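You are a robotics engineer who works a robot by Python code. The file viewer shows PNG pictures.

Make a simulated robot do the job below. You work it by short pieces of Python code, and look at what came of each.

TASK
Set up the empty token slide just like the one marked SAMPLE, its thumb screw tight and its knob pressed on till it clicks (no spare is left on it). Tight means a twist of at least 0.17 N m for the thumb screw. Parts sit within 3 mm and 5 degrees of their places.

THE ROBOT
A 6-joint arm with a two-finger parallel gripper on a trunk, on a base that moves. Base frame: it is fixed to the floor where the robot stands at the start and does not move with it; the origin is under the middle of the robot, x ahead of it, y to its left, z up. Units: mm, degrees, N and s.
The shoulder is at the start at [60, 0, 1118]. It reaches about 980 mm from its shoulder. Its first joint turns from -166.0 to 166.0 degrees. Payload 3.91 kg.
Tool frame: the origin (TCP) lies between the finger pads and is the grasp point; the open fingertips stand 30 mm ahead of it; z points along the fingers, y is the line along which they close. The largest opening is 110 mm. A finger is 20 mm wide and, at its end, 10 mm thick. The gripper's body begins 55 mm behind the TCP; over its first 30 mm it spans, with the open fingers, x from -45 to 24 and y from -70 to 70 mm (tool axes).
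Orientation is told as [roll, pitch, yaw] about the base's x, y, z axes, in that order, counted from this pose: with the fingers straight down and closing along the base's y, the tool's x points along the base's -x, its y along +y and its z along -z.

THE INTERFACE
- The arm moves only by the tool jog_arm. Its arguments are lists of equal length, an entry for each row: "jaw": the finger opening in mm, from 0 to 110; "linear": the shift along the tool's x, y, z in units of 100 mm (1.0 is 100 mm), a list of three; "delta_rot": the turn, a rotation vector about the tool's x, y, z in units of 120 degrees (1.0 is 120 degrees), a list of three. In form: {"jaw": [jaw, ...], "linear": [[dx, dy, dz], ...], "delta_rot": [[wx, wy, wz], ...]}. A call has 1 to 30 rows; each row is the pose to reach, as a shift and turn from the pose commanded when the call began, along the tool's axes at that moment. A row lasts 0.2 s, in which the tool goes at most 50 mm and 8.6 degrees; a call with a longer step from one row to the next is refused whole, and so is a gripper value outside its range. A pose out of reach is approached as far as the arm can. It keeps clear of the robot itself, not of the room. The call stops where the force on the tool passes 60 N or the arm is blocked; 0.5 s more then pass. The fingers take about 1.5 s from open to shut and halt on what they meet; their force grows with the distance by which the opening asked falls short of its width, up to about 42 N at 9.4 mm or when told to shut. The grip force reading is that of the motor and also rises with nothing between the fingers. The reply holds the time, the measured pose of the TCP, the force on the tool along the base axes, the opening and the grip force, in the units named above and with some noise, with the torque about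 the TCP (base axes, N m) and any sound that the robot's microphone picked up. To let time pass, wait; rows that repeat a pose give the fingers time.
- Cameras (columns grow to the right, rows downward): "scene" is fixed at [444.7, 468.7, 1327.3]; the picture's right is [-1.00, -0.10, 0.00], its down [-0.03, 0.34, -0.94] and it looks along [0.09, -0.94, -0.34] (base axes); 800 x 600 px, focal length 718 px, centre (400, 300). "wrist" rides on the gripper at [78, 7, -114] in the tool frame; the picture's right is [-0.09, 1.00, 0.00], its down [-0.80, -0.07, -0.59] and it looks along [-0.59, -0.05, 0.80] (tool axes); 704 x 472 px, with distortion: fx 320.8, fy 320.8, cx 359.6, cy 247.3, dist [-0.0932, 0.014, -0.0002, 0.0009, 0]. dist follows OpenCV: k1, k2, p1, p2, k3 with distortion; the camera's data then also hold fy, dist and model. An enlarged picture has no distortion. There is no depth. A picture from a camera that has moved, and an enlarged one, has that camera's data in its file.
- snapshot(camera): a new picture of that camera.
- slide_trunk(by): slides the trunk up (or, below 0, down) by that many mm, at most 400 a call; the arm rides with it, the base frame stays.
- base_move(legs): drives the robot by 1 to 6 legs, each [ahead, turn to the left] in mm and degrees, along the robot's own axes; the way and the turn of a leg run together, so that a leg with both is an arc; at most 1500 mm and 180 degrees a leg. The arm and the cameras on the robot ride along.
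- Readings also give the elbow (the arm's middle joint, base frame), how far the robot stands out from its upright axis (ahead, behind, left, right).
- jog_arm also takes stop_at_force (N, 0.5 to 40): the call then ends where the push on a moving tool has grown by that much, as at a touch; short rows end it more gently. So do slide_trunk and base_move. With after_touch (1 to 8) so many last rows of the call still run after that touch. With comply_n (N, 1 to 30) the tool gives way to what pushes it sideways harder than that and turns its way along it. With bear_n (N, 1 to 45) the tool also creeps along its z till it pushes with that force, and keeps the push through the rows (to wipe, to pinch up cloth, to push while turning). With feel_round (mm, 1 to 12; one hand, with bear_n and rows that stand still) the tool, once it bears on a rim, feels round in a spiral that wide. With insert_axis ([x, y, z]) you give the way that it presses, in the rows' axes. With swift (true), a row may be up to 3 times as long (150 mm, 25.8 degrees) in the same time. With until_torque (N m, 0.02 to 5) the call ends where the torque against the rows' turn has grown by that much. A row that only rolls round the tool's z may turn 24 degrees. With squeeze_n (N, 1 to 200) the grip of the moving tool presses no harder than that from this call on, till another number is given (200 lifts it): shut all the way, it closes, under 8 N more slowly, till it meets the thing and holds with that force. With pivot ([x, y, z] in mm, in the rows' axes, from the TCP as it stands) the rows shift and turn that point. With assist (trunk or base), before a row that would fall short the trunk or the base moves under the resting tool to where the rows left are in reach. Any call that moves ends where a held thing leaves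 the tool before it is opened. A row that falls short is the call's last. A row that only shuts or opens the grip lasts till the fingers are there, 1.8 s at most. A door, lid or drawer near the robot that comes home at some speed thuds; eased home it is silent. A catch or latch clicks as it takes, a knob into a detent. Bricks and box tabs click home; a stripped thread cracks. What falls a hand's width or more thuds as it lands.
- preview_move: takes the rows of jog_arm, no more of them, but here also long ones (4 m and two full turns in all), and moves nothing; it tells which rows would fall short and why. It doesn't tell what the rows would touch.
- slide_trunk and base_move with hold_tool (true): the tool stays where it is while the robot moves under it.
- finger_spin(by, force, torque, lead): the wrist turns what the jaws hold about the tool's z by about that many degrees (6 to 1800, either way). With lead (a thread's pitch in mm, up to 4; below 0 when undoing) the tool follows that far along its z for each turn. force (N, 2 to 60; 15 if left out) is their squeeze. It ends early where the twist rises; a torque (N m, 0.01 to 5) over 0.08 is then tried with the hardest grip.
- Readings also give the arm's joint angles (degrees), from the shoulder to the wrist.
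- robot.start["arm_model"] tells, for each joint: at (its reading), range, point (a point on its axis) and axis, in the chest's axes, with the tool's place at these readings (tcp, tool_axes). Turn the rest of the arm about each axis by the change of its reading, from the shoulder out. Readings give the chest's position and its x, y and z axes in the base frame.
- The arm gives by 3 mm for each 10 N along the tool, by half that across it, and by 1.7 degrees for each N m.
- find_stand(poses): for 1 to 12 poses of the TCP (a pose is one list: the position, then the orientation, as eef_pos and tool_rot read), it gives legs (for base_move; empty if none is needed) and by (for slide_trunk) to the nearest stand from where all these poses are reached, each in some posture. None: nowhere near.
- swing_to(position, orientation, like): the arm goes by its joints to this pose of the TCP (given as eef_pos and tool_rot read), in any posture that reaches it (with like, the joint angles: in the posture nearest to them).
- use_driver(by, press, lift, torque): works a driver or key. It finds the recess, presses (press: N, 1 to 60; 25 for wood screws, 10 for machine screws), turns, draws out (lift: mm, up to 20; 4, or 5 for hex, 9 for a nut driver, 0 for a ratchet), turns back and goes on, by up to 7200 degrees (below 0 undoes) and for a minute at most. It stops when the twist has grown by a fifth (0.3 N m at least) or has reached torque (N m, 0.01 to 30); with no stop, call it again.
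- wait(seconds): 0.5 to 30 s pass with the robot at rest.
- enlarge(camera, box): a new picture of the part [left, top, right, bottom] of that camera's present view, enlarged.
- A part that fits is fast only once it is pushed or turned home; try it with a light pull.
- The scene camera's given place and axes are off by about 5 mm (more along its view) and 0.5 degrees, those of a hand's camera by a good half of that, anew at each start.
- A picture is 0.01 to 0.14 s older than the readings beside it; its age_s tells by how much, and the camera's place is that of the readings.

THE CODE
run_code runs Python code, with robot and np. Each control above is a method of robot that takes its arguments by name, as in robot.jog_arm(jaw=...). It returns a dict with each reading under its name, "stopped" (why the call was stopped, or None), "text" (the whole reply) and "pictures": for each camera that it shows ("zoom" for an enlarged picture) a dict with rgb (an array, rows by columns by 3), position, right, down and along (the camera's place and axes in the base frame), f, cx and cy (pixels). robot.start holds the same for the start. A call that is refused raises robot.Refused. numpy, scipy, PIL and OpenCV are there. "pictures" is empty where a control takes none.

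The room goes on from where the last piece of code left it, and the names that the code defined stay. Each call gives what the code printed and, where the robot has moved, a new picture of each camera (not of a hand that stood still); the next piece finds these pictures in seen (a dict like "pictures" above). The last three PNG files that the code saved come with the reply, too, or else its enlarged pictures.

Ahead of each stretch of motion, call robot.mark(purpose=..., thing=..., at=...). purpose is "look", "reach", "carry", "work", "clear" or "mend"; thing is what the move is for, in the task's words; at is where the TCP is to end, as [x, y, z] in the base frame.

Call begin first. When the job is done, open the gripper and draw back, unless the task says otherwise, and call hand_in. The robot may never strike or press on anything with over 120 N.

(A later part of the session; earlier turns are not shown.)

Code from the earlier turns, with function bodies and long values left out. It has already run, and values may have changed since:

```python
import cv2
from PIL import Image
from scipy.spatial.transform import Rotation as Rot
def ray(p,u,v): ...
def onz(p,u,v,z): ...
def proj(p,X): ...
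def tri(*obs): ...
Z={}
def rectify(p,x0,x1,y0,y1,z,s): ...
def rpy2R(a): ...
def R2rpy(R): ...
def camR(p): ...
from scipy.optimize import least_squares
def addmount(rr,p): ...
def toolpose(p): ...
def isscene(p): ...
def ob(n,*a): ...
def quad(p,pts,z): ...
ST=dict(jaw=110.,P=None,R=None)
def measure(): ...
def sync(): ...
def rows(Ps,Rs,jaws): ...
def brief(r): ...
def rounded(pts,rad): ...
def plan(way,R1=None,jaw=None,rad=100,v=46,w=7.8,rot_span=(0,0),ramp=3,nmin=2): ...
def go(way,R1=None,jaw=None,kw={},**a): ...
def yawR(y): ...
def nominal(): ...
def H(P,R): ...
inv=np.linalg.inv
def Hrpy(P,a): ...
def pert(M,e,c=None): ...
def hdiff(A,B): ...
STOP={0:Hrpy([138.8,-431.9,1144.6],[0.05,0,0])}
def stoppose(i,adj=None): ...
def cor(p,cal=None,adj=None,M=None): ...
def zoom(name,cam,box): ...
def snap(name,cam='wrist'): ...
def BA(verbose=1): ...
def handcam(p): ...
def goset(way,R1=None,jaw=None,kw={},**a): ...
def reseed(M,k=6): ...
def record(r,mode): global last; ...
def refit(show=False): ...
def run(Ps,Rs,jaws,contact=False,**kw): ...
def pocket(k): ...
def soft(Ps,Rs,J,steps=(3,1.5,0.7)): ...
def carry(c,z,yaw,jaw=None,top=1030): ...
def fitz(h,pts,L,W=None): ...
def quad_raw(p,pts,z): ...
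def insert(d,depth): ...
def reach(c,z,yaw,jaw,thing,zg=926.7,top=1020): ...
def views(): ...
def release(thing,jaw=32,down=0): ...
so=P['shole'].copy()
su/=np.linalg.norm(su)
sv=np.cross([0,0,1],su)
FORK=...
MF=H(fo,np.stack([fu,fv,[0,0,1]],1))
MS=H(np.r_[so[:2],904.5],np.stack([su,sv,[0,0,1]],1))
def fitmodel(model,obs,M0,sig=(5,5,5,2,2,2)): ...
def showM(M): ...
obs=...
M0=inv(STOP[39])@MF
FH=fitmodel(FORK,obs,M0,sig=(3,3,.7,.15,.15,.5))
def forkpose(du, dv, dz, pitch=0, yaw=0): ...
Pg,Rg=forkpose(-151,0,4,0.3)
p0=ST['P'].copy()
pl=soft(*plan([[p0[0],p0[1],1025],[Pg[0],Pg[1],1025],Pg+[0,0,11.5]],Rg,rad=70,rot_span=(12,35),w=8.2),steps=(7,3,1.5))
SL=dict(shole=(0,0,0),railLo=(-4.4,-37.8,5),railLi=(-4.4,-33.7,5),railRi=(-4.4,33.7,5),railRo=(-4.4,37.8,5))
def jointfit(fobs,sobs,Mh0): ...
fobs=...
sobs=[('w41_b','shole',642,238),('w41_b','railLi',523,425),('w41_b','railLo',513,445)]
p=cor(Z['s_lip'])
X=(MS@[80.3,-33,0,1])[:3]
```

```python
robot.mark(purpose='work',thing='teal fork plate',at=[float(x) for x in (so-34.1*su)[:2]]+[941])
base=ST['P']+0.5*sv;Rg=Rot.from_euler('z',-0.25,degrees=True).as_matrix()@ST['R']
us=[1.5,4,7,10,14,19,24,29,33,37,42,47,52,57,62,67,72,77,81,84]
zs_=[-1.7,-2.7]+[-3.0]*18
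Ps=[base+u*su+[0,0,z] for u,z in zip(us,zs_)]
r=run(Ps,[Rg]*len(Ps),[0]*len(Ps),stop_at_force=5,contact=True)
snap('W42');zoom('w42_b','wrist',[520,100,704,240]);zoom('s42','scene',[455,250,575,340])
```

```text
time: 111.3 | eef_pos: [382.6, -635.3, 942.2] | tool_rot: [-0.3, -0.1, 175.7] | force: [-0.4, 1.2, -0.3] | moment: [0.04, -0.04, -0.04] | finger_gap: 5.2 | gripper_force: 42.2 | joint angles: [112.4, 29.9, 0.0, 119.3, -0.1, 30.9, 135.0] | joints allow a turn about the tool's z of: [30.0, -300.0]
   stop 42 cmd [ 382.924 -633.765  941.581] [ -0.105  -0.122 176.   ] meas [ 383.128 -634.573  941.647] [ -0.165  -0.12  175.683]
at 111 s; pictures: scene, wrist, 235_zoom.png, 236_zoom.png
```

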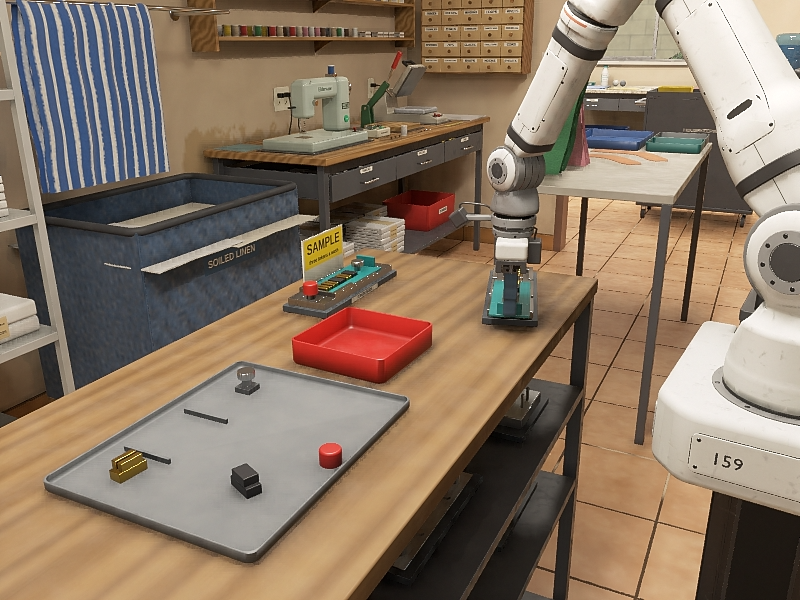

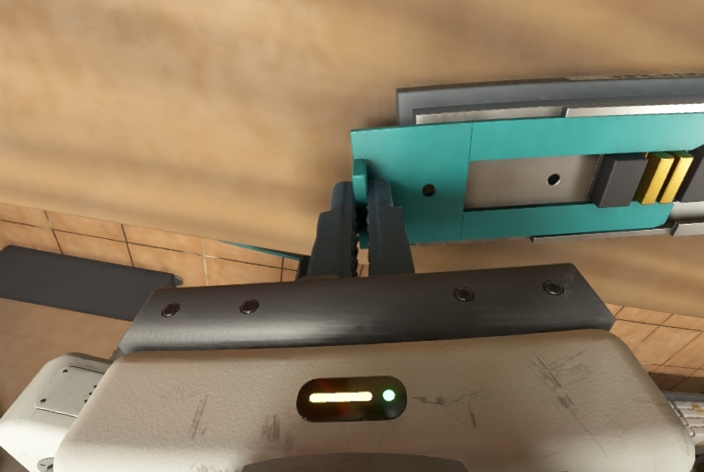

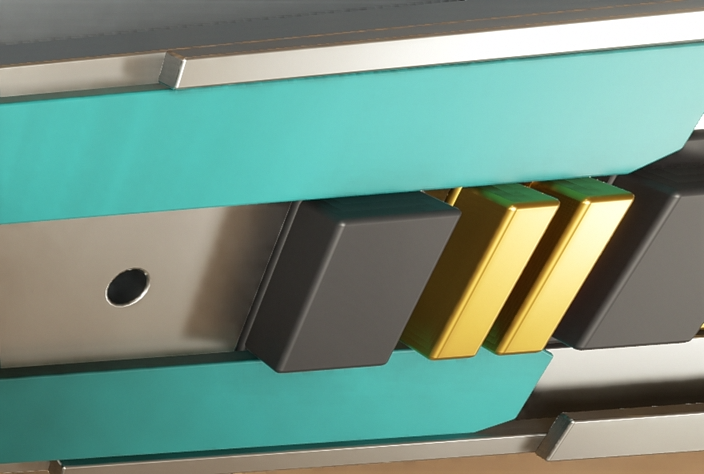

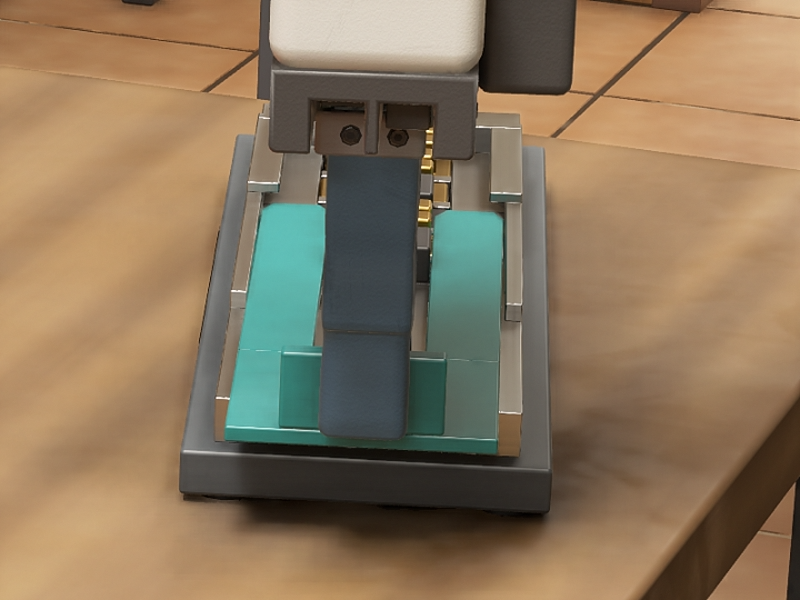

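```python
SL.update(lipend=(80.3,-37.9,7.8),lipLi=(80.3,-29.1,7.8))
fobs=[('s42',n,*uv) for n,uv in dict(corner=(225,427),corner2=(498,440),seam1=(236,350),seam2=(500,361),t1=(261,210),t8=(503,220),tabRR=(281,353),tabFR=(446,359)).items()]+[('w42_b',n,*uv) for n,uv in dict(t3=(683,149),t4=(629,173),t6=(553,355),t7=(517,418),t8=(477,432)).items()]
sobs=[('w42_b','shole',128,287),('w42_b','railLi',64,467),('w42_b','railRi',176,89),('w42_b','railRo',186,60),('w42_b','lipLi',573,421),('w42_b','lipend',550,461)]
Mf=jointfit(fobs,sobs,STOP[42])
rem=-Mf[0,3];print(rem)
assert 63<rem<69
base=ST['P']-0.3*sv
us=[2,4.5,7,10,14,19,24,29,34,39,44,49,54,58,rem-5,rem-3,rem-1.6,rem-0.6]
Ps=[base+u*su+[0,0,-0.3] for u in us]
r=run(Ps,[ST['R']]*len(Ps),[0]*len(Ps),stop_at_force=5,contact=True)
snap('W43');zoom('w43_b','wrist',[520,100,704,250]);zoom('w43_h','wrist',[375,150,492,229]);zoom('s43','scene',[455,250,575,340])
```

```text
res [-0.6 -0.5 -0.1 -0.2  1.8  0.1 -0.3  1.1  1.6 -0.  -0.4 -0.2 -0.2 -1.
  0.7  0.6  0.  -0.3 -1.5  0.7  3.4 -0.7  0.4 -0.3 -1.9 -0.3 -1.   0.5
  2.1  0.5  0.6  0.8 -0.5 -0.4  1.4 -0.5 -2.4  0.3] e [ 0.39  0.53  0.03  0.06  0.07  0.12  0.15 -0.14  0.05 -0.15 -0.26  0.01]
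   [-66.74   1.01   4.34] [-0.32  0.26 -0.43]
tip bottom [74.73 -0.08  0.11] tab bottom [-100.86    1.25    0.89]
66.74441320622691
time: 114.0 | eef_pos: [380.1, -666.6, 941.4] | tool_rot: [0.0, 0.1, 175.9] | force: [-0.1, -0.3, 0.3] | moment: [0.07, -0.05, -0.05] | finger_gap: 5.2 | gripper_force: 42.2 | joint angles: [115.2, 32.0, 0.0, 115.1, 0.0, 33.0, 132.1] | joints allow a turn about the tool's z of: [40.0, -300.0] | stopped in row 11: the force on the tool changed by as much as was asked; the commanded pose now lies on the row's line, as far along as the tool got
   stop 43 cmd [ 380.414 -666.643  941.281] [ -0.105  -0.122 176.   ] meas [ 380.532 -666.651  940.695] [ -0.03    0.093 175.888]
at 114 s; pictures: scene, wrist, 242_zoom.png, 243_zoom.png, 244_zoom.png
```

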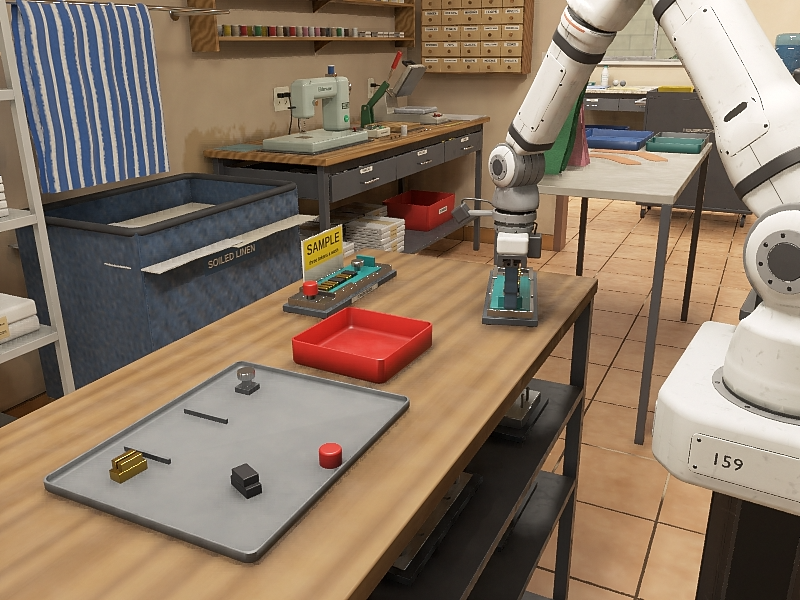

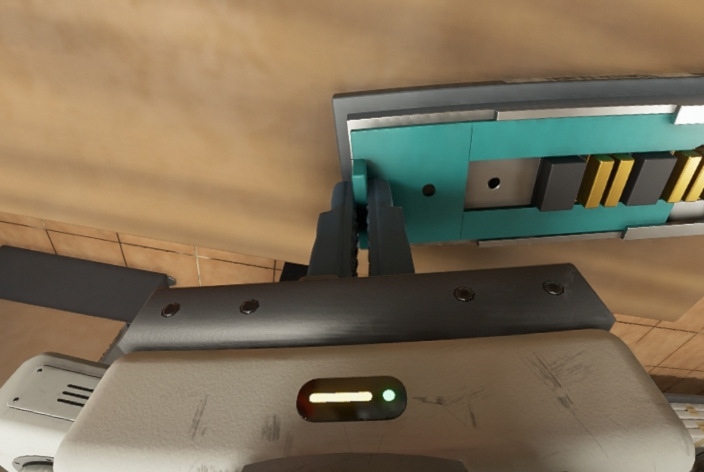

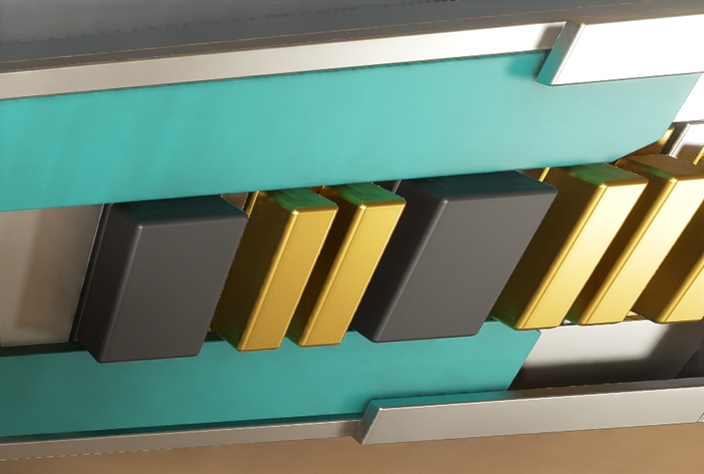

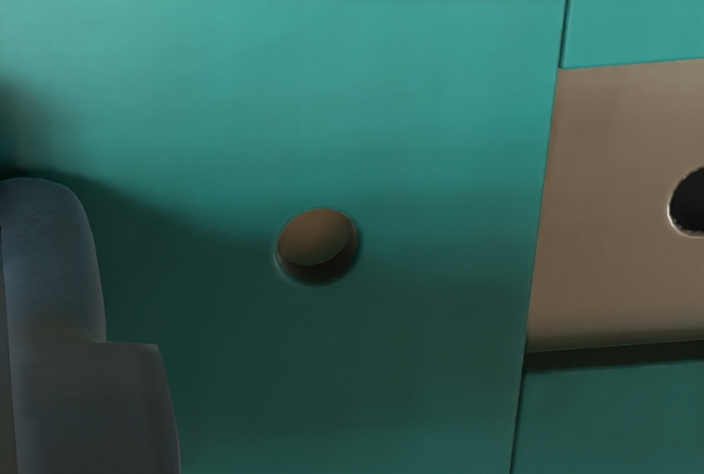

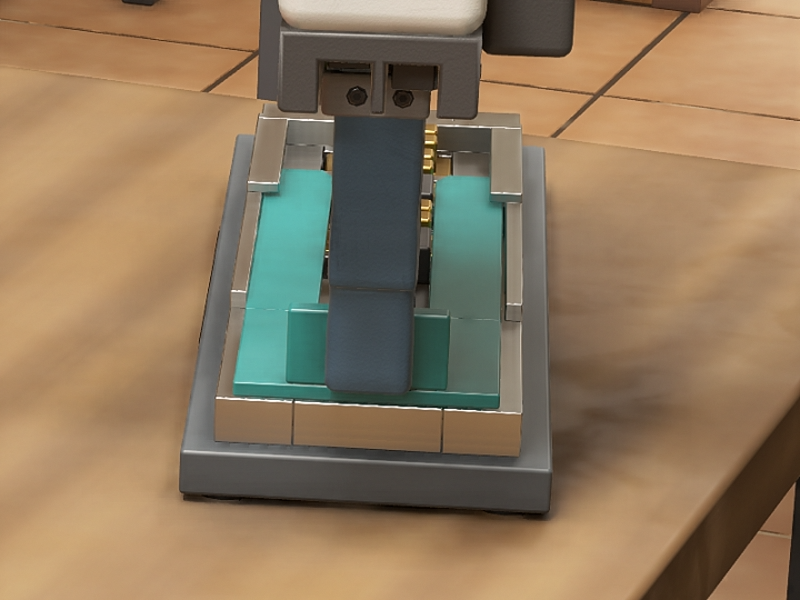

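```python
zoom('w43_c','wrist',[400,100,600,255])
fobs=[('s43',n,*uv) for n,uv in dict(corner=(233,383),corner2=(500,395),seam1=(244,309),seam2=(501,320),tabRR=(289,309),tabFR=(449,316)).items()]+[('w43_h','hole',317,247.5),('w43_h','in2',557,69),('w43_h','in1',523,372),('w43_b','t6',541,332)]
SL.update(lipRi=(80.3,29.1,7.8),lipRo=(80.3,37.9,7.8))
sobs=[('w43_b','lipLi',381,408),('w43_b','lipend',362,445),('w43_b','lipRi',552,85),('w43_b','lipRo',583,24)]
Mf=jointfit(fobs,sobs,STOP[43])
```

```text
res [-0.  -0.8 -0.2 -0.2  0.9  0.6 -0.4  1.1 -0.8  0.2  1.   0.4  0.6 -0.9
  0.8  1.1 -1.5  0.7  0.7 -1.1  1.  -0.6  0.4 -0.  -1.8  1.4  0.3 -0.9] e [ 0.24  1.05  0.78  0.08  0.11  0.15  0.25 -0.08 -0.03  0.05 -0.34  0.02]
   [-34.98   0.69   4.17] [-0.23  0.33 -0.22]
tip bottom [106.5    0.14  -0.26] tab bottom [-69.1    0.8    0.77]
at 114 s; pictures: 246_zoom.png
```

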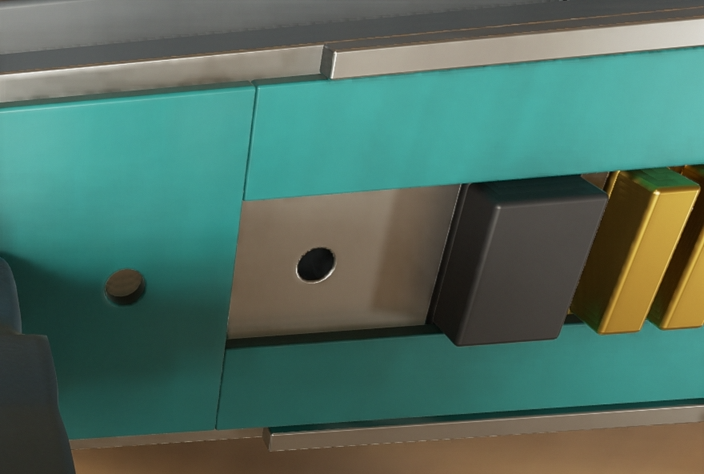

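```python
rem=-Mf[0,3]
base=ST['P']-0.6*sv
Rg=Rot.from_euler('z',0.2,degrees=True).as_matrix()@Rot.from_rotvec(sv*np.radians(-0.25)).as_matrix()@ST['R']
us=[1,2.5,4.5,7,10,13.5,17,20.5,24,27,rem-5.5,rem-3.5,rem-2,rem-0.8]
Ps=[base+u*su+[0,0,0.1] for u in us]
r=run(Ps,[Rg]*len(Ps),[0]*len(Ps),stop_at_force=6,contact=True)
snap('W44');zoom('w44_b','wrist',[520,100,704,250]);zoom('w44_h','wrist',[375,150,492,229]);zoom('s44','scene',[455,250,575,340])
```

```text
time: 117.2 | eef_pos: [377.8, -701.5, 941.5] | tool_rot: [0.0, 0.2, 176.0] | force: [2.0, 0.8, -0.4] | moment: [0.04, -0.11, 0.06] | finger_gap: 5.2 | gripper_force: 41.8 | joint angles: [118.0, 34.4, 0.0, 110.2, 0.1, 35.4, 129.1] | joints allow a turn about the tool's z of: [40.0, -300.0]
   stop 44 cmd [ 377.524 -700.706  941.381] [  0.145  -0.121 176.2  ] meas [ 377.152 -701.882  941.53 ] [  0.003   0.115 176.027]
at 117 s; pictures: scene, wrist, 250_zoom.png, 251_zoom.png, 252_zoom.png
```

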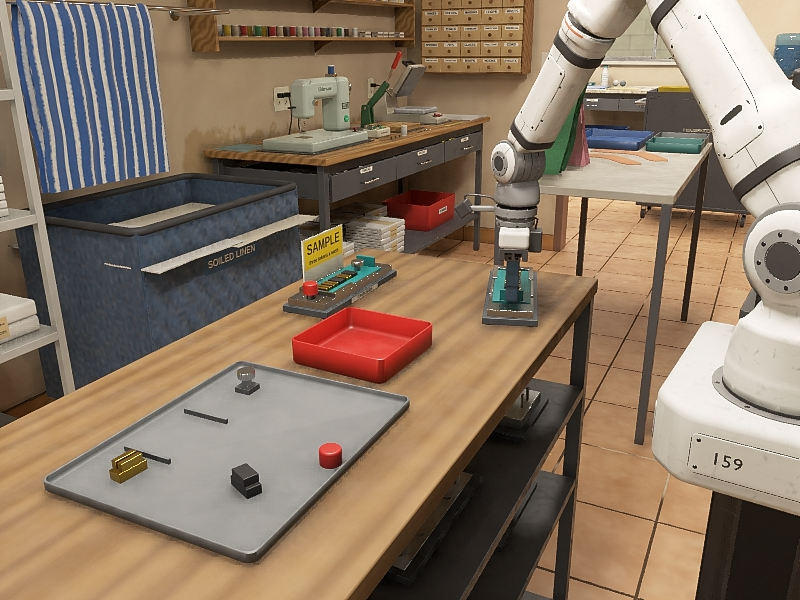

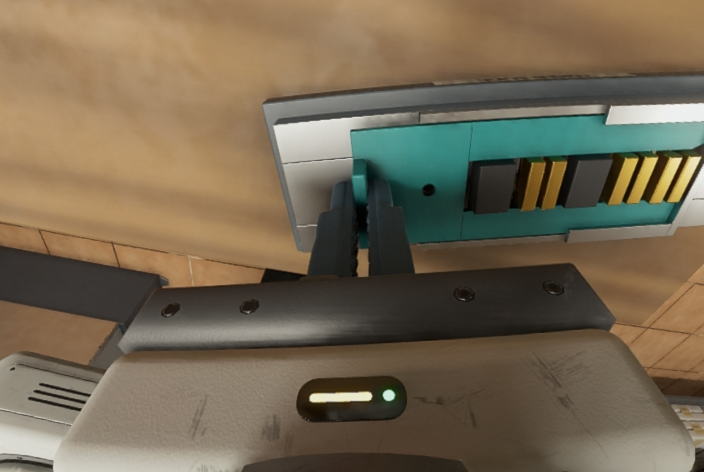

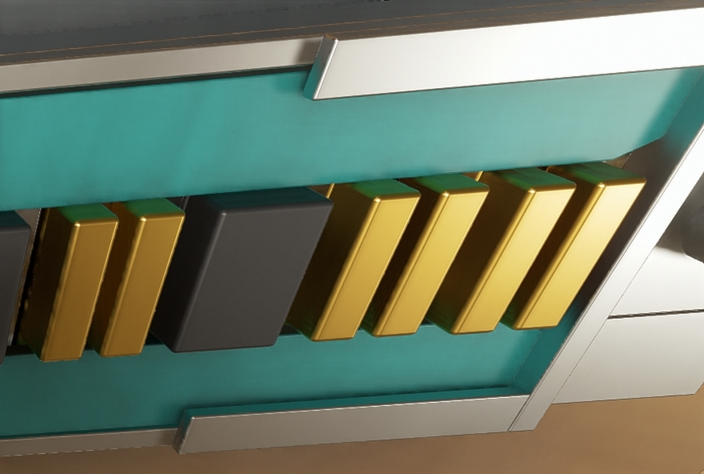

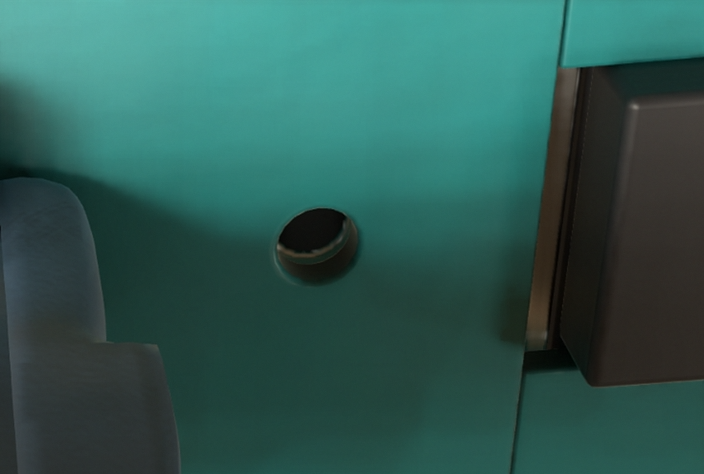

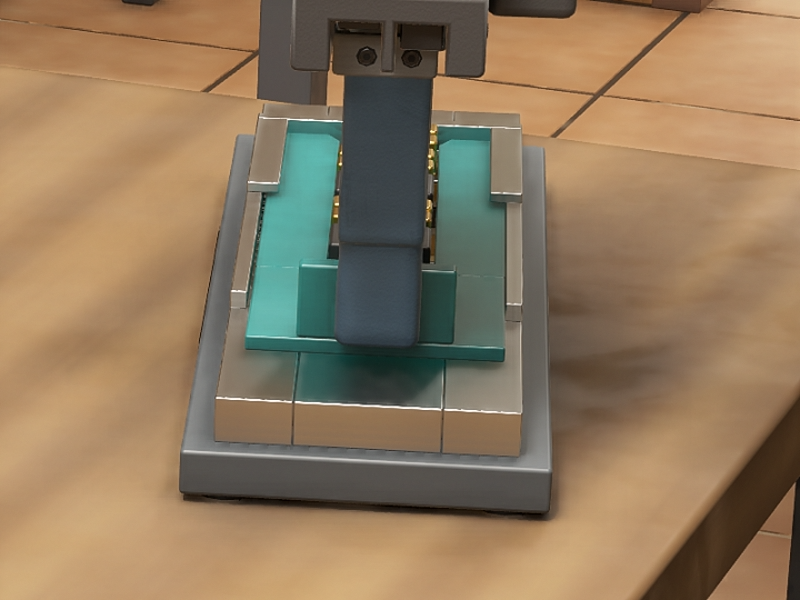

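```python
def enh(name,box,k=4,g=0.55,out=None,pts=None):
    im=Z[name]['rgb'][box[1]:box[3],box[0]:box[2]].astype(float)/255
    im=cv2.resize((im**g*255).astype(np.uint8),None,fx=k,fy=k,interpolation=cv2.INTER_CUBIC)
    if pts is not None:
        for col,pp in pts:
            for u,v in pp: cv2.circle(im,(int(round((u-box[0])*k)),int(round((v-box[1])*k))),1,col,-1)
    Image.fromarray(im).save(out or name+'.png')
fobs=[('s44',n,*uv) for n,uv in dict(corner=(245,336),corner2=(505,348),tabRR=(299,265),tabFR=(456,271)).items()]+[('w44_h','hole',317,246.5),('w44_h','in2',557,67),('w44_h','in1',523,370)]
sobs=[('w44_b','lipLi',192,417),('w44_b','lipend',179,454),('w44_b','lipRi',314,100),('w44_b','lipRo',336,39)]
Mf=jointfit(fobs,sobs,STOP[44])
h=handcam(Z['w44_h']);c0=onz(h,317,246.5,32.6);th=np.linspace(0,2*np.pi,40)
circ=lambda c,r:np.array(c)+np.stack([r*np.cos(th),r*np.sin(th),0*th],1)
enh('w44_h',[250,190,390,310],k=6,pts=[((255,0,0),proj(h,circ(c0,3.5))),((255,255,0),proj(h,circ(c0+[0,0,3.2],3.5))),((0,255,0),proj(h,circ(c0+[.6,0,4.2],3.2)))])
```

```text
res [ 0.1  0.1 -0.1  0.1  0.2 -0.3  0.8  0.6  0.5 -0.9  0.   0.6 -0.3  0.3
  1.3 -0.3  0.3 -0.2 -1.5  0.9  0.  -0.2] e [ 0.04  1.32 -0.42  0.07  0.09  0.05  0.14 -0.09 -0.17  0.12 -0.2  -0.36]
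   [ 0.14 -0.33  3.93] [-0.05  0.37  0.21]
tip bottom [141.61   0.18  -0.58] tab bottom [-33.98  -0.46   0.55]
at 117 s; pictures: w44_h.png
```

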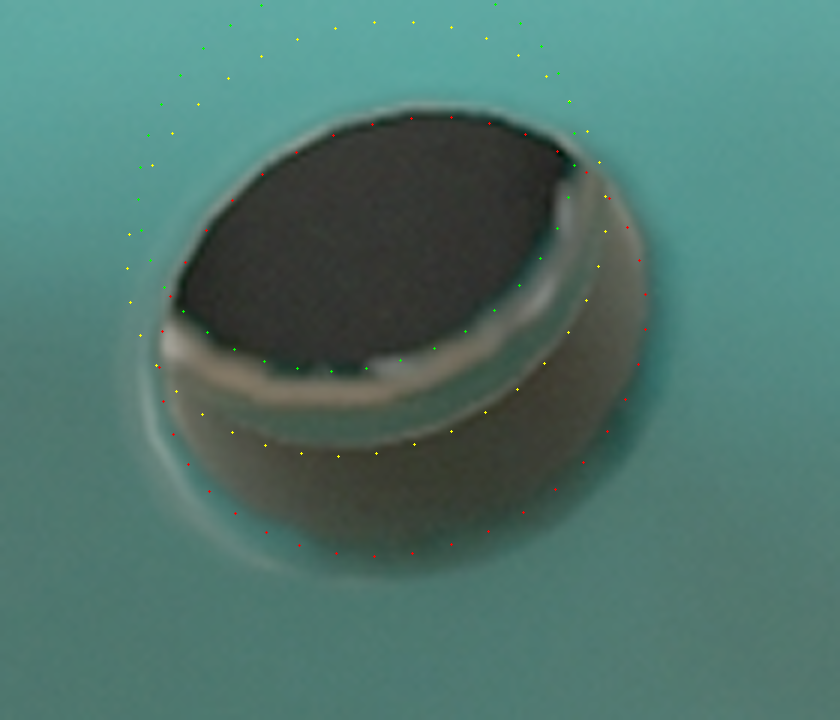

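```python
g=ST['P']+0.6*sv+[0,0,-0.7]
r=run([g,g],[ST['R']]*2,[0,16],contact=True)
robot.mark(purpose='clear',thing='teal fork plate',at=[float(g[0]),float(g[1]),float(g[2]+35)])
r=run([g+[0,0,k] for k in (6,20,35)],[ST['R']]*3,[18]*3)
snap('W46');zoom('w46_h','wrist',[360,125,477,204]);zoom('s46','scene',[455,250,575,340]);zoom('s_screw','scene',[200,345,293,415])
```

```text
time: 117.8 | eef_pos: [377.9, -701.7, 941.3] | tool_rot: [0.0, -0.4, 175.9] | force: [-0.6, -0.3, 0.0] | moment: [0.02, 0.0, 0.01] | finger_gap: 16.2 | gripper_force: 0.1 | joint angles: [117.8, 34.5, 0.0, 110.0, -0.6, 35.7, 129.9] | joints allow a turn about the tool's z of: [40.0, -300.0]
   stop 45 cmd [ 378.123 -700.746  940.681] [  0.145  -0.121 176.2  ] meas [ 377.646 -701.663  941.933] [ -0.002  -0.443 175.959]
time: 119.0 | eef_pos: [377.4, -701.1, 977.3] | tool_rot: [0.0, -0.2, 176.0] | force: [0.2, 0.0, 0.4] | moment: [0.01, -0.02, 0.02] | finger_gap: 19.0 | gripper_force: 0.1 | joint angles: [117.9, 30.8, 0.0, 109.4, -0.2, 40.0, 129.4] | joints allow a turn about the tool's z of: [40.0, -300.0]
   stop 46 cmd [ 377.895 -700.818  975.83 ] [  0.102  -0.134 176.146] meas [ 377.136 -700.952  976.417] [ -0.059  -0.18  175.958]
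at 119 s; pictures: scene, wrist, 259_zoom.png, 260_zoom.png, 261_zoom.png
```

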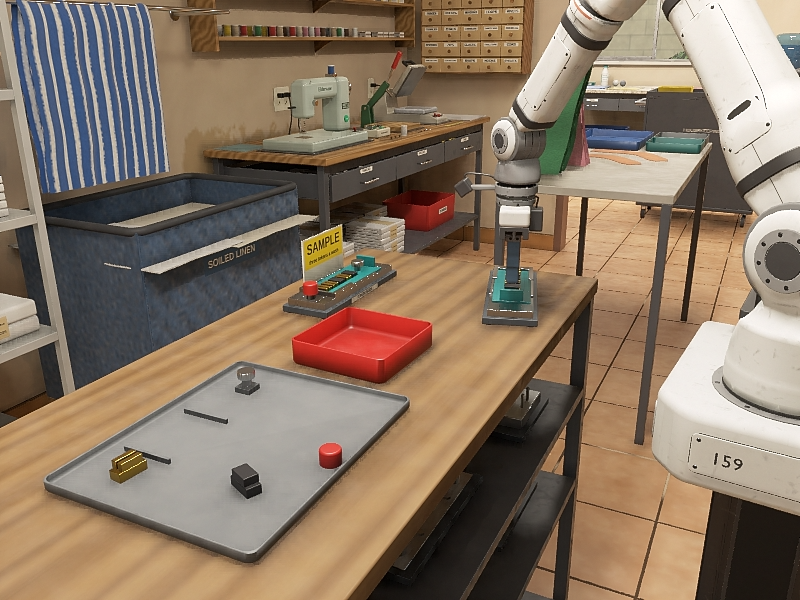

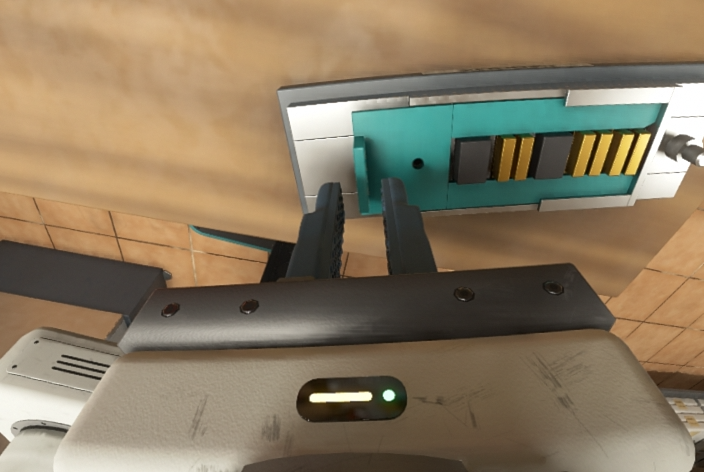

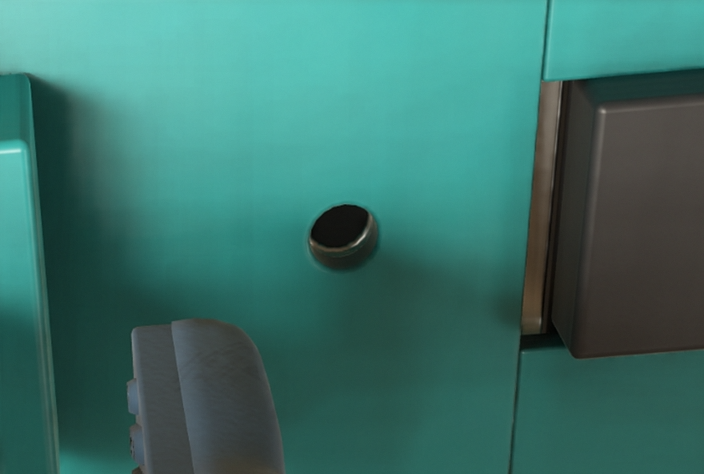

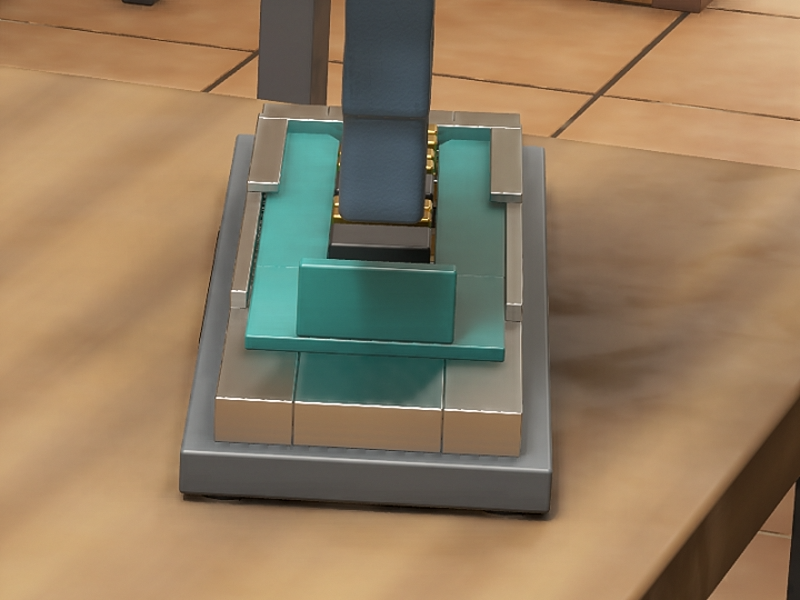

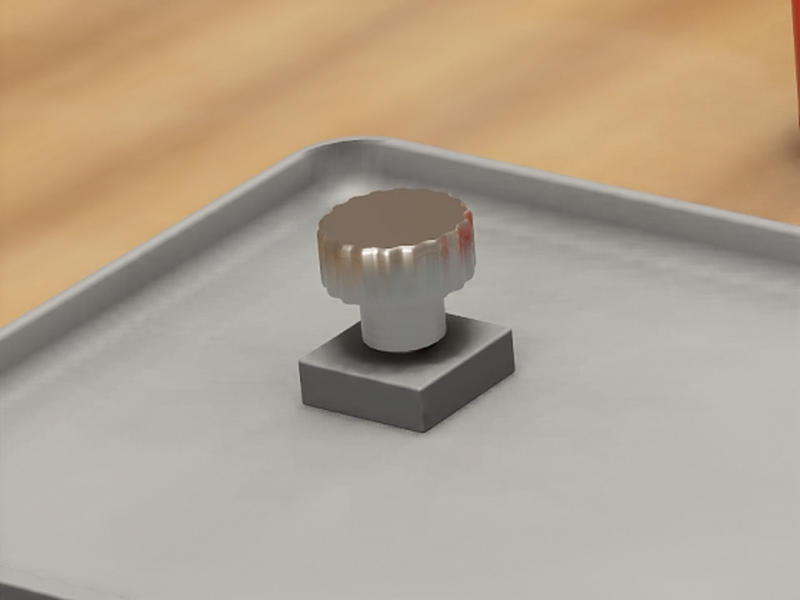

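```python
p=cor(Z['s_screw']);cs=(onz(p,304,403,883)+onz(p,515,371,883))/2;print(cs,onz(p,304,403,883),onz(p,424,433,883),onz(p,515,371,883))
def zat(p,c,u,v):
    o,d=ray(p,u,v);t=(c[:2]-o[:2])@d[:2]/(d[:2]@d[:2]);return o+t*d
for n,uv in dict(top=(395,219),L=(317,226),R=(473,213),botL=(322,282),botR=(476,270),neckL=(362,338),neckR=(447,330),holdtop=(406,345)).items():print(n,zat(p,cs,*uv))
p=cor(Z['w25_b']);print(onz(p,537,290,891),onz(p,686,245,891))
p=cor(Z['samp2']);cq=onz(p,627,151,907.7);print(cq)
for n,uv in dict(top=(624,32),L=(550,36),R=(698,28),bot=(624,92),neckL=(588,151),neckR=(666,149)).items():print(n,zat(p,cq,*uv))
p=cor(Z['samp']);ck=onz(p,233.5,474,904.5);print(ck,np.linalg.norm((ck-cq)[:2]))
for n,uv in dict(top=(230,391),L=(188,420),R=(275,420),bot=(232,445)).items():print(n,zat(p,ck,*uv))
h=handcam(Z['w46_h']);c0=onz(h,343,237,68.7);print(c0)
enh('w46_h',[285,185,405,290],k=6,pts=[((255,0,0),proj(h,circ(c0,3.6))),((255,255,0),proj(h,circ(c0+[0,0,3.2],3.5))),((0,255,0),proj(h,circ(c0+[0,0,3.5],3.2)))])
```

```text
[ 746.231 -383.957  883.   ] [ 761.38  -377.102  883.   ] [ 739.27  -368.687  883.   ] [ 731.082 -390.812  883.   ]
top [ 746.199 -383.968  912.489]
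L [ 757.484 -379.825  912.802]
R [ 734.757 -387.826  912.15 ]
botL [ 757.534 -379.806  903.065]
botR [ 735.038 -387.736  902.216]
neckL [ 752.551 -381.678  892.528]
neckR [ 740.07  -386.077  892.267]
holdtop [ 746.263 -383.945  890.424]
[ 737.552 -368.806  891.   ] [ 759.302 -376.934  891.   ]
[ 668.682 -855.221  907.7  ]
top [ 668.571 -855.24   928.037]
L [ 680.448 -853.132  927.738]
R [ 656.649 -857.136  928.402]
bot [ 668.87  -855.189  917.815]
neckL [ 674.966 -854.132  907.9  ]
neckR [ 662.373 -856.253  907.862]
[ 727.363 -699.895  904.5  ] 166.04109194671827
top [ 727.052 -699.97   931.511]
L [ 739.907 -696.729  922.893]
R [ 714.142 -702.923  921.43 ]
bot [ 727.336 -699.902  913.987]
[ 0.277 33.604 68.7  ]
at 119 s; pictures: w46_h.png
```

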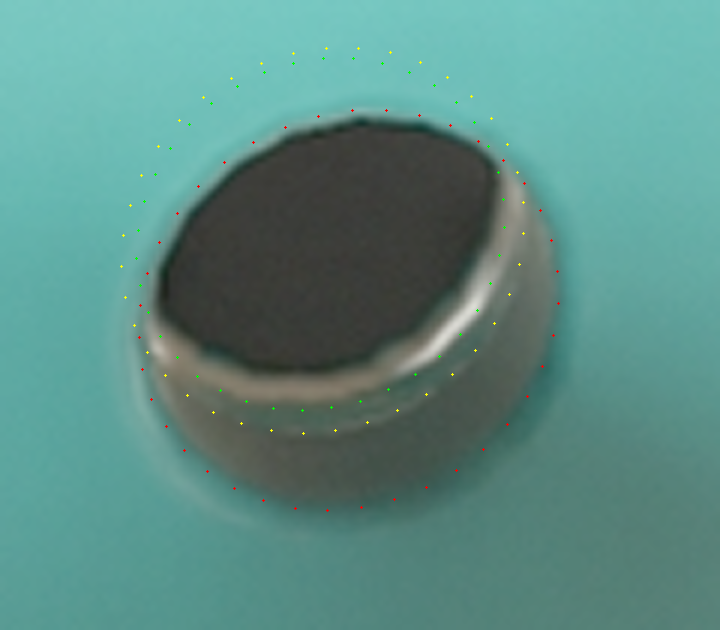

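```python
r=reach(cs,955,-40,36,'thumb screw',zg=932.3,top=1015)
snap('W47');zoom('w47_a','wrist',[302,140,419,219])
```

```text
time: 124.1 | eef_pos: [745.7, -383.1, 953.5] | tool_rot: [0.0, 0.0, -39.8] | force: [0.6, 0.3, 0.6] | moment: [0.01, 0.01, -0.02] | finger_gap: 36.0 | gripper_force: 0.1 | joint angles: [71.2, 51.8, 0.0, 72.4, -0.1, 55.8, 31.8] | joints allow a turn about the tool's z of: [140.0, -200.0]
   stop 47 cmd [ 745.981 -383.462  954.36 ] [ -0.037   0.001 -39.943] meas [ 746.248 -382.944  952.467] [ -0.025  -0.011 -39.752]
at 124 s; pictures: scene, wrist, 266_zoom.png
```

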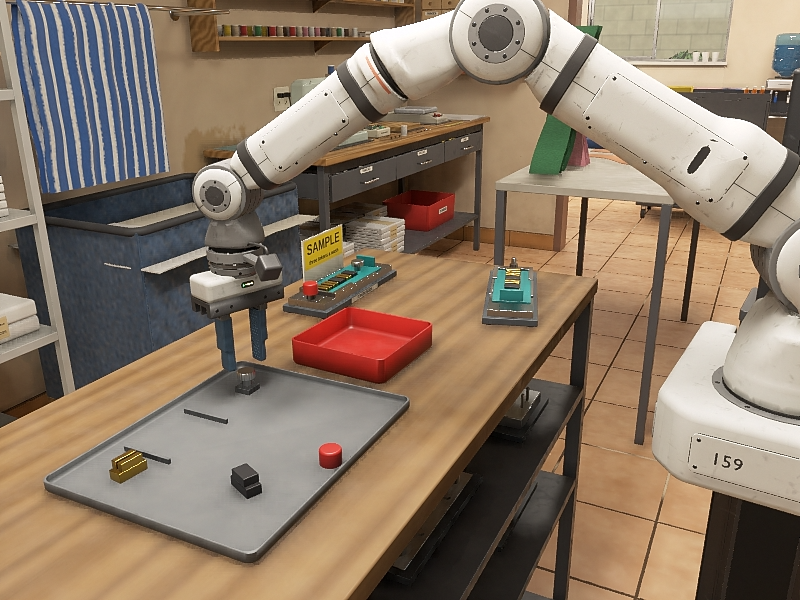

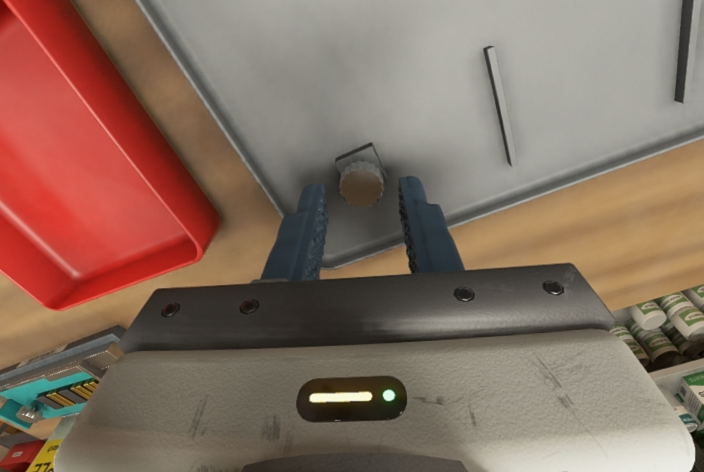

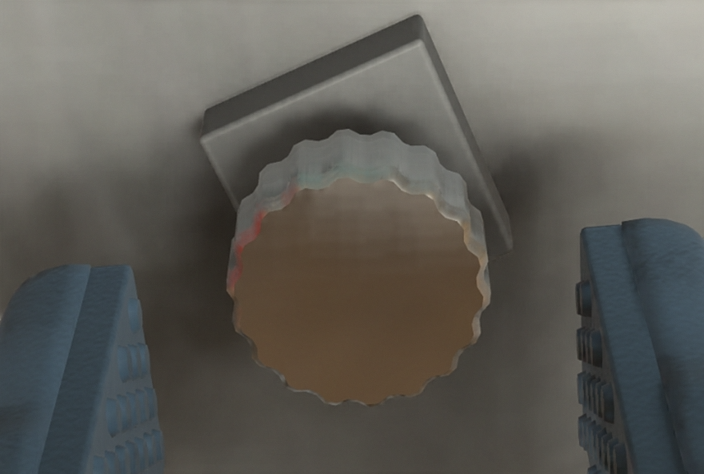

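```python
zoom('w47_samp','wrist',[0,345,135,440])
def fitcirc(h,pts,z):
    X=np.array([onz(h,u,v,z) for u,v in pts])[:,:2]
    s=least_squares(lambda e:np.linalg.norm(X-e[:2],axis=1)-e[2],np.r_[X.mean(0),5]);return s.x
h=handcam(Z['w47_a']);pts=[(227,290),(490,282),(347,177),(386,177),(336,406),(372,406),(246,349),(474,345),(259,212),(465,220),(445,376),(298,394)]
for z in (40,41,42):print(z,fitcirc(h,pts,z),(onz(h,200,141,z+22)+onz(h,513,250,z+22))/2)
e=fitcirc(h,pts,41);c=ST['P']+ST['R']@[e[0]*.7,e[1]*.7,0]
r=go([[c[0],c[1],943],[c[0],c[1],932.2]],None,34,v=10,rad=8,ramp=2)
zoom('w48_a','wrist',[302,160,419,239]);zoom('s48','scene',[200,345,293,415])
```

```text
40 [ 0.475 -0.438 11.654] [ 0.442 -0.4   62.   ]
41 [-0.014 -0.482 11.729] [ 0.013 -0.439 63.   ]
42 [-0.503 -0.526 11.804] [-0.415 -0.477 64.   ]
time: 125.3 | eef_pos: [745.0, -385.0, 930.8] | tool_rot: [-0.1, 0.0, -39.8] | force: [1.1, -1.2, -0.1] | moment: [-0.01, 0.0, 0.0] | finger_gap: 32.9 | gripper_force: 0.0 | joint angles: [71.2, 53.4, 0.0, 73.0, -0.1, 53.6, 31.7] | joints allow a turn about the tool's z of: [140.0, -200.0]
   stop 48 cmd [ 745.564 -383.898  931.768] [ -0.059  -0.002 -39.933] meas [ 744.75  -385.138  930.289] [ -0.041  -0.03  -39.826]
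at 125 s; pictures: scene, wrist, 268_zoom.png, 271_zoom.png, 272_zoom.png
```

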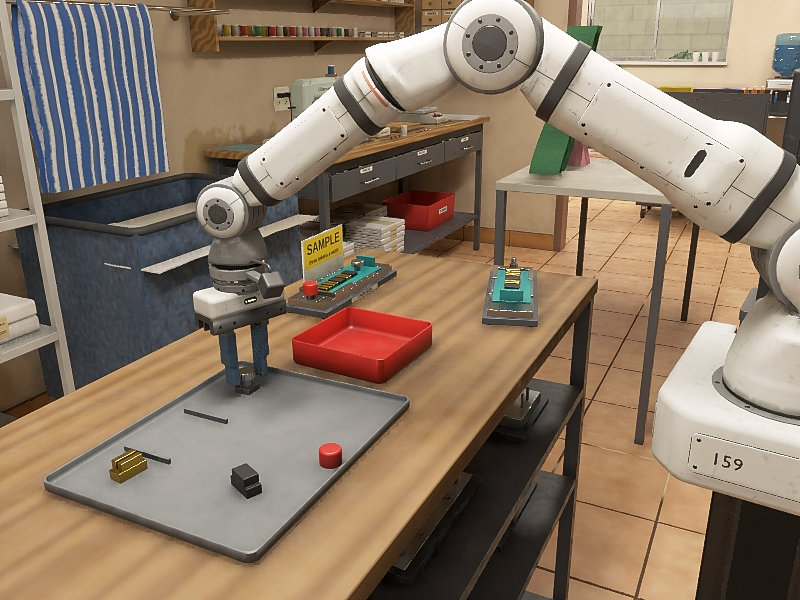

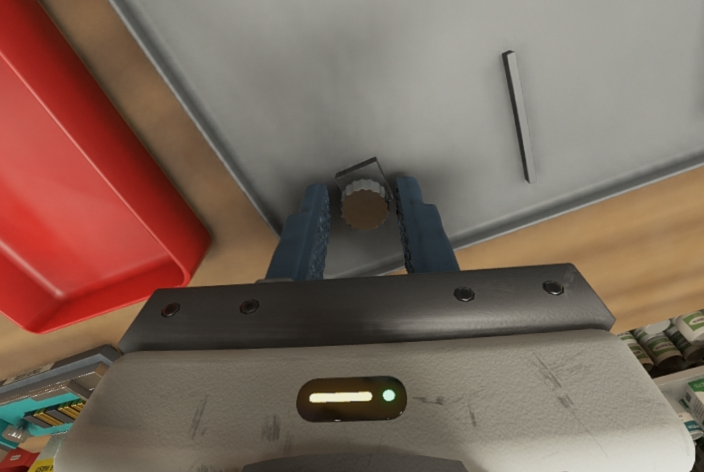

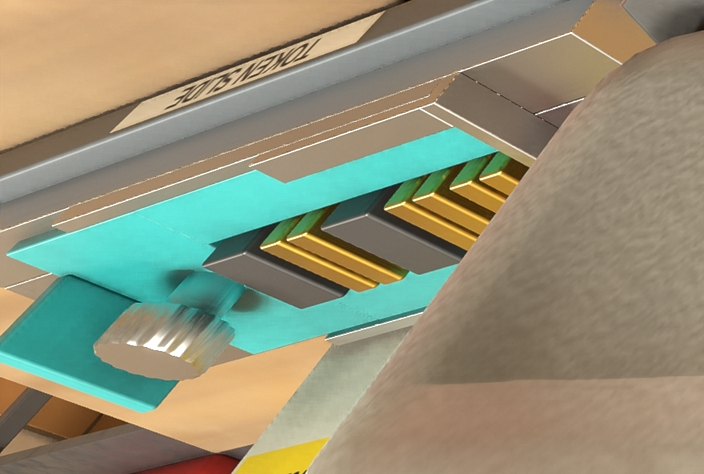

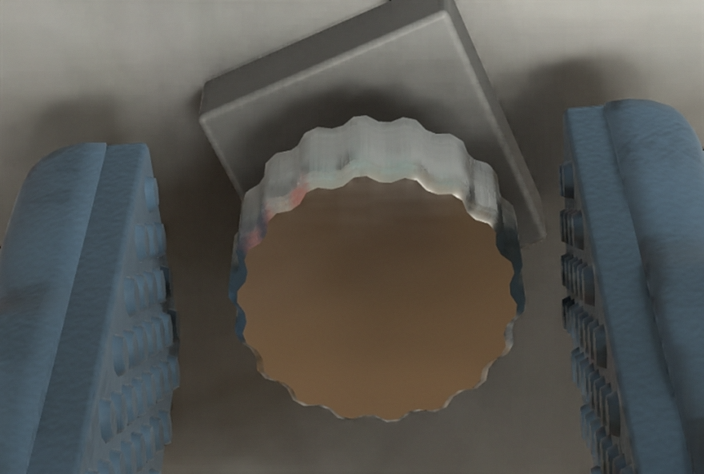

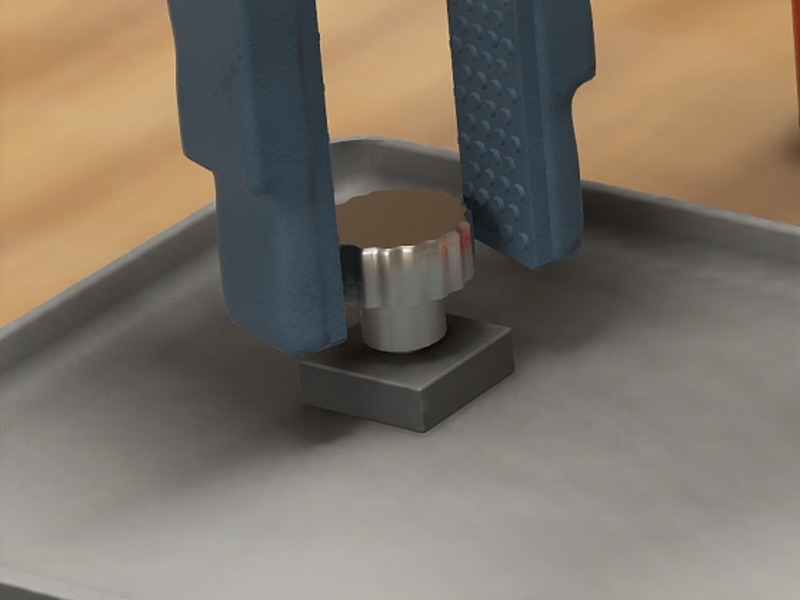

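```python
h=handcam(Z['w48_a']);pts=[(236,295),(517,312),(365,176),(406,178),(345,420),(392,422),(262,375),(487,380),(267,221),(494,228),(514,264),(246,340)]
for z in (18,19,20):print(z,fitcirc(h,pts,z),(onz(h,198,120,z+22)+onz(h,546,240,z+22))/2)
e=fitcirc(h,pts,18.7);g=ST['P']+ST['R']@[e[0]*.7,e[1]*.75,-0.7]
r=run([g,g],[ST['R']]*2,[34,0],squeeze_n=25)
zoom('w49_a','wrist',[302,160,419,239]);zoom('s49','scene',[200,345,293,415])
```

```text
18 [-0.338  1.068 11.418] [-0.277  1.026 40.   ]
19 [-0.913  1.027 11.504] [-0.77   0.991 41.   ]
20 [-1.489  0.987 11.589] [-1.264  0.956 42.   ]
time: 126.3 | eef_pos: [745.7, -385.1, 934.5] | tool_rot: [-0.1, -0.1, -39.8] | force: [-0.4, -0.6, -0.2] | moment: [0.0, 0.03, 0.01] | finger_gap: 22.2 | gripper_force: 21.7 | joint angles: [71.2, 53.4, 0.0, 72.7, -0.1, 53.9, 31.8] | joints allow a turn about the tool's z of: [140.0, -200.0]
   stop 49 cmd [ 746.349 -383.782  932.763] [ -0.048  -0.01  -39.928] meas [ 745.804 -384.853  934.   ] [ -0.07   -0.048 -39.837]
at 126 s; pictures: scene, wrist, 276_zoom.png, 277_zoom.png
```

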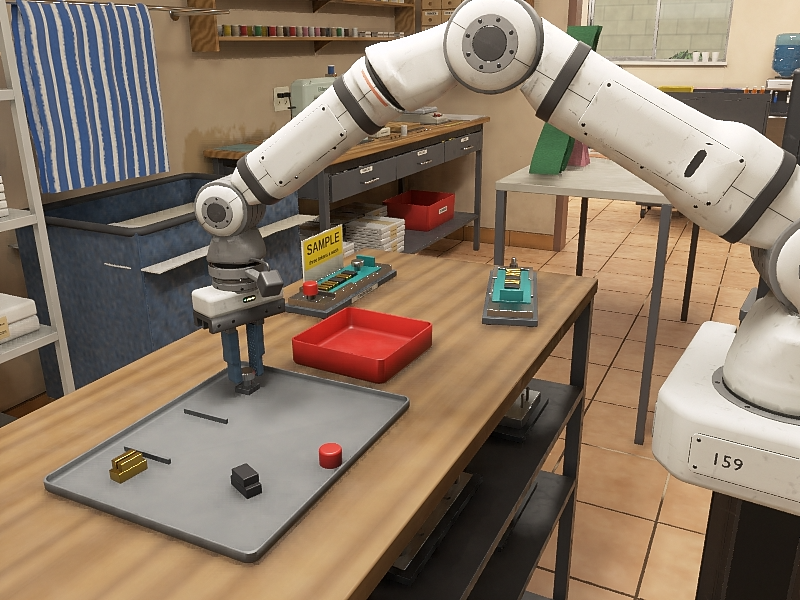

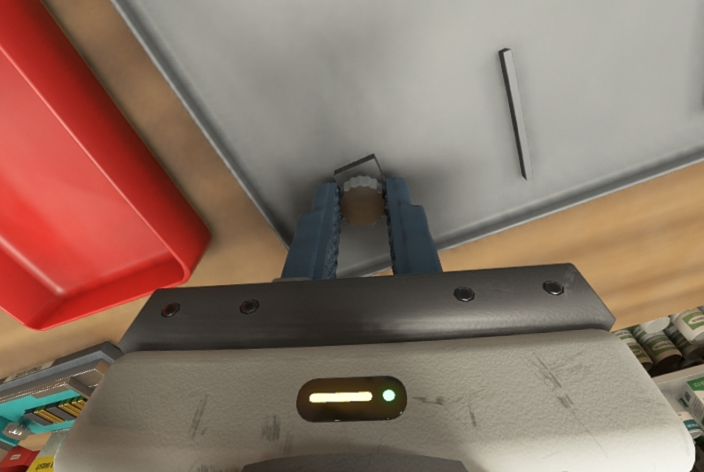

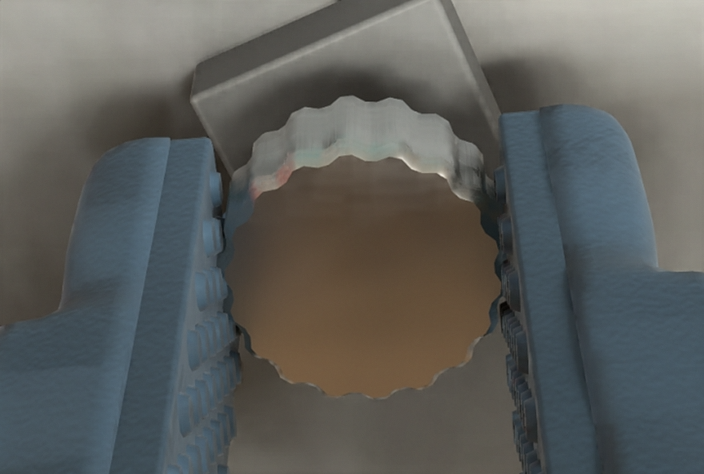

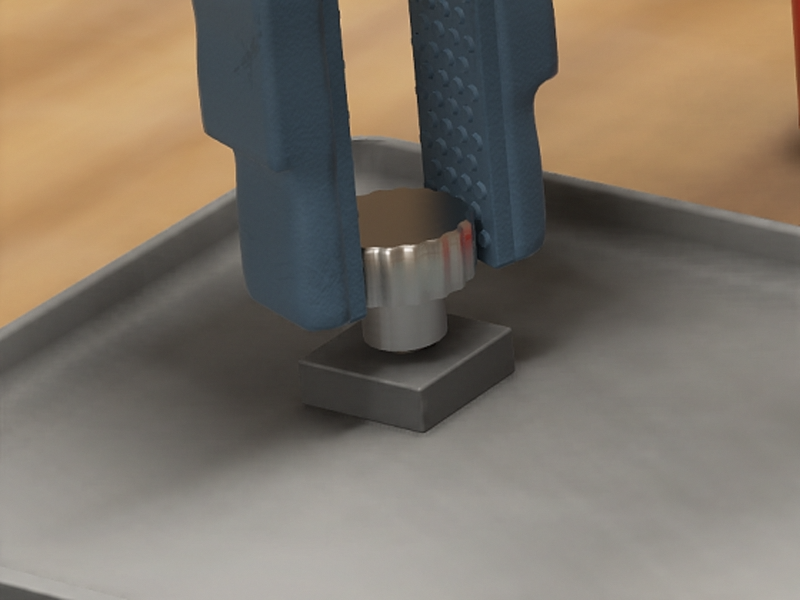

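```python
robot.mark(purpose='carry',thing='thumb screw',at=[float(so[0]),float(so[1]),955])
p0=ST['P'].copy()
r=run([p0+[0,0,k] for k in (3,9,20,34,42)],[ST['R']]*5,[0]*5)
zoom('w50_a','wrist',[302,160,419,239]);zoom('s50','scene',[200,330,293,400])
```

```text
time: 127.8 | eef_pos: [746.9, -383.5, 975.4] | tool_rot: [-0.1, 0.0, -39.8] | force: [0.2, -0.1, 0.1] | moment: [-0.02, 0.0, -0.05] | finger_gap: 22.2 | gripper_force: 22.0 | joint angles: [71.2, 50.3, 0.0, 71.6, -0.1, 58.2, 31.8] | joints allow a turn about the tool's z of: [140.0, -200.0]
   stop 50 cmd [ 746.418 -383.739  974.832] [ -0.051  -0.012 -39.923] meas [ 746.986 -383.633  975.28 ] [ -0.105  -0.017 -39.84 ]
at 128 s; pictures: scene, wrist, 281_zoom.png, 282_zoom.png
```

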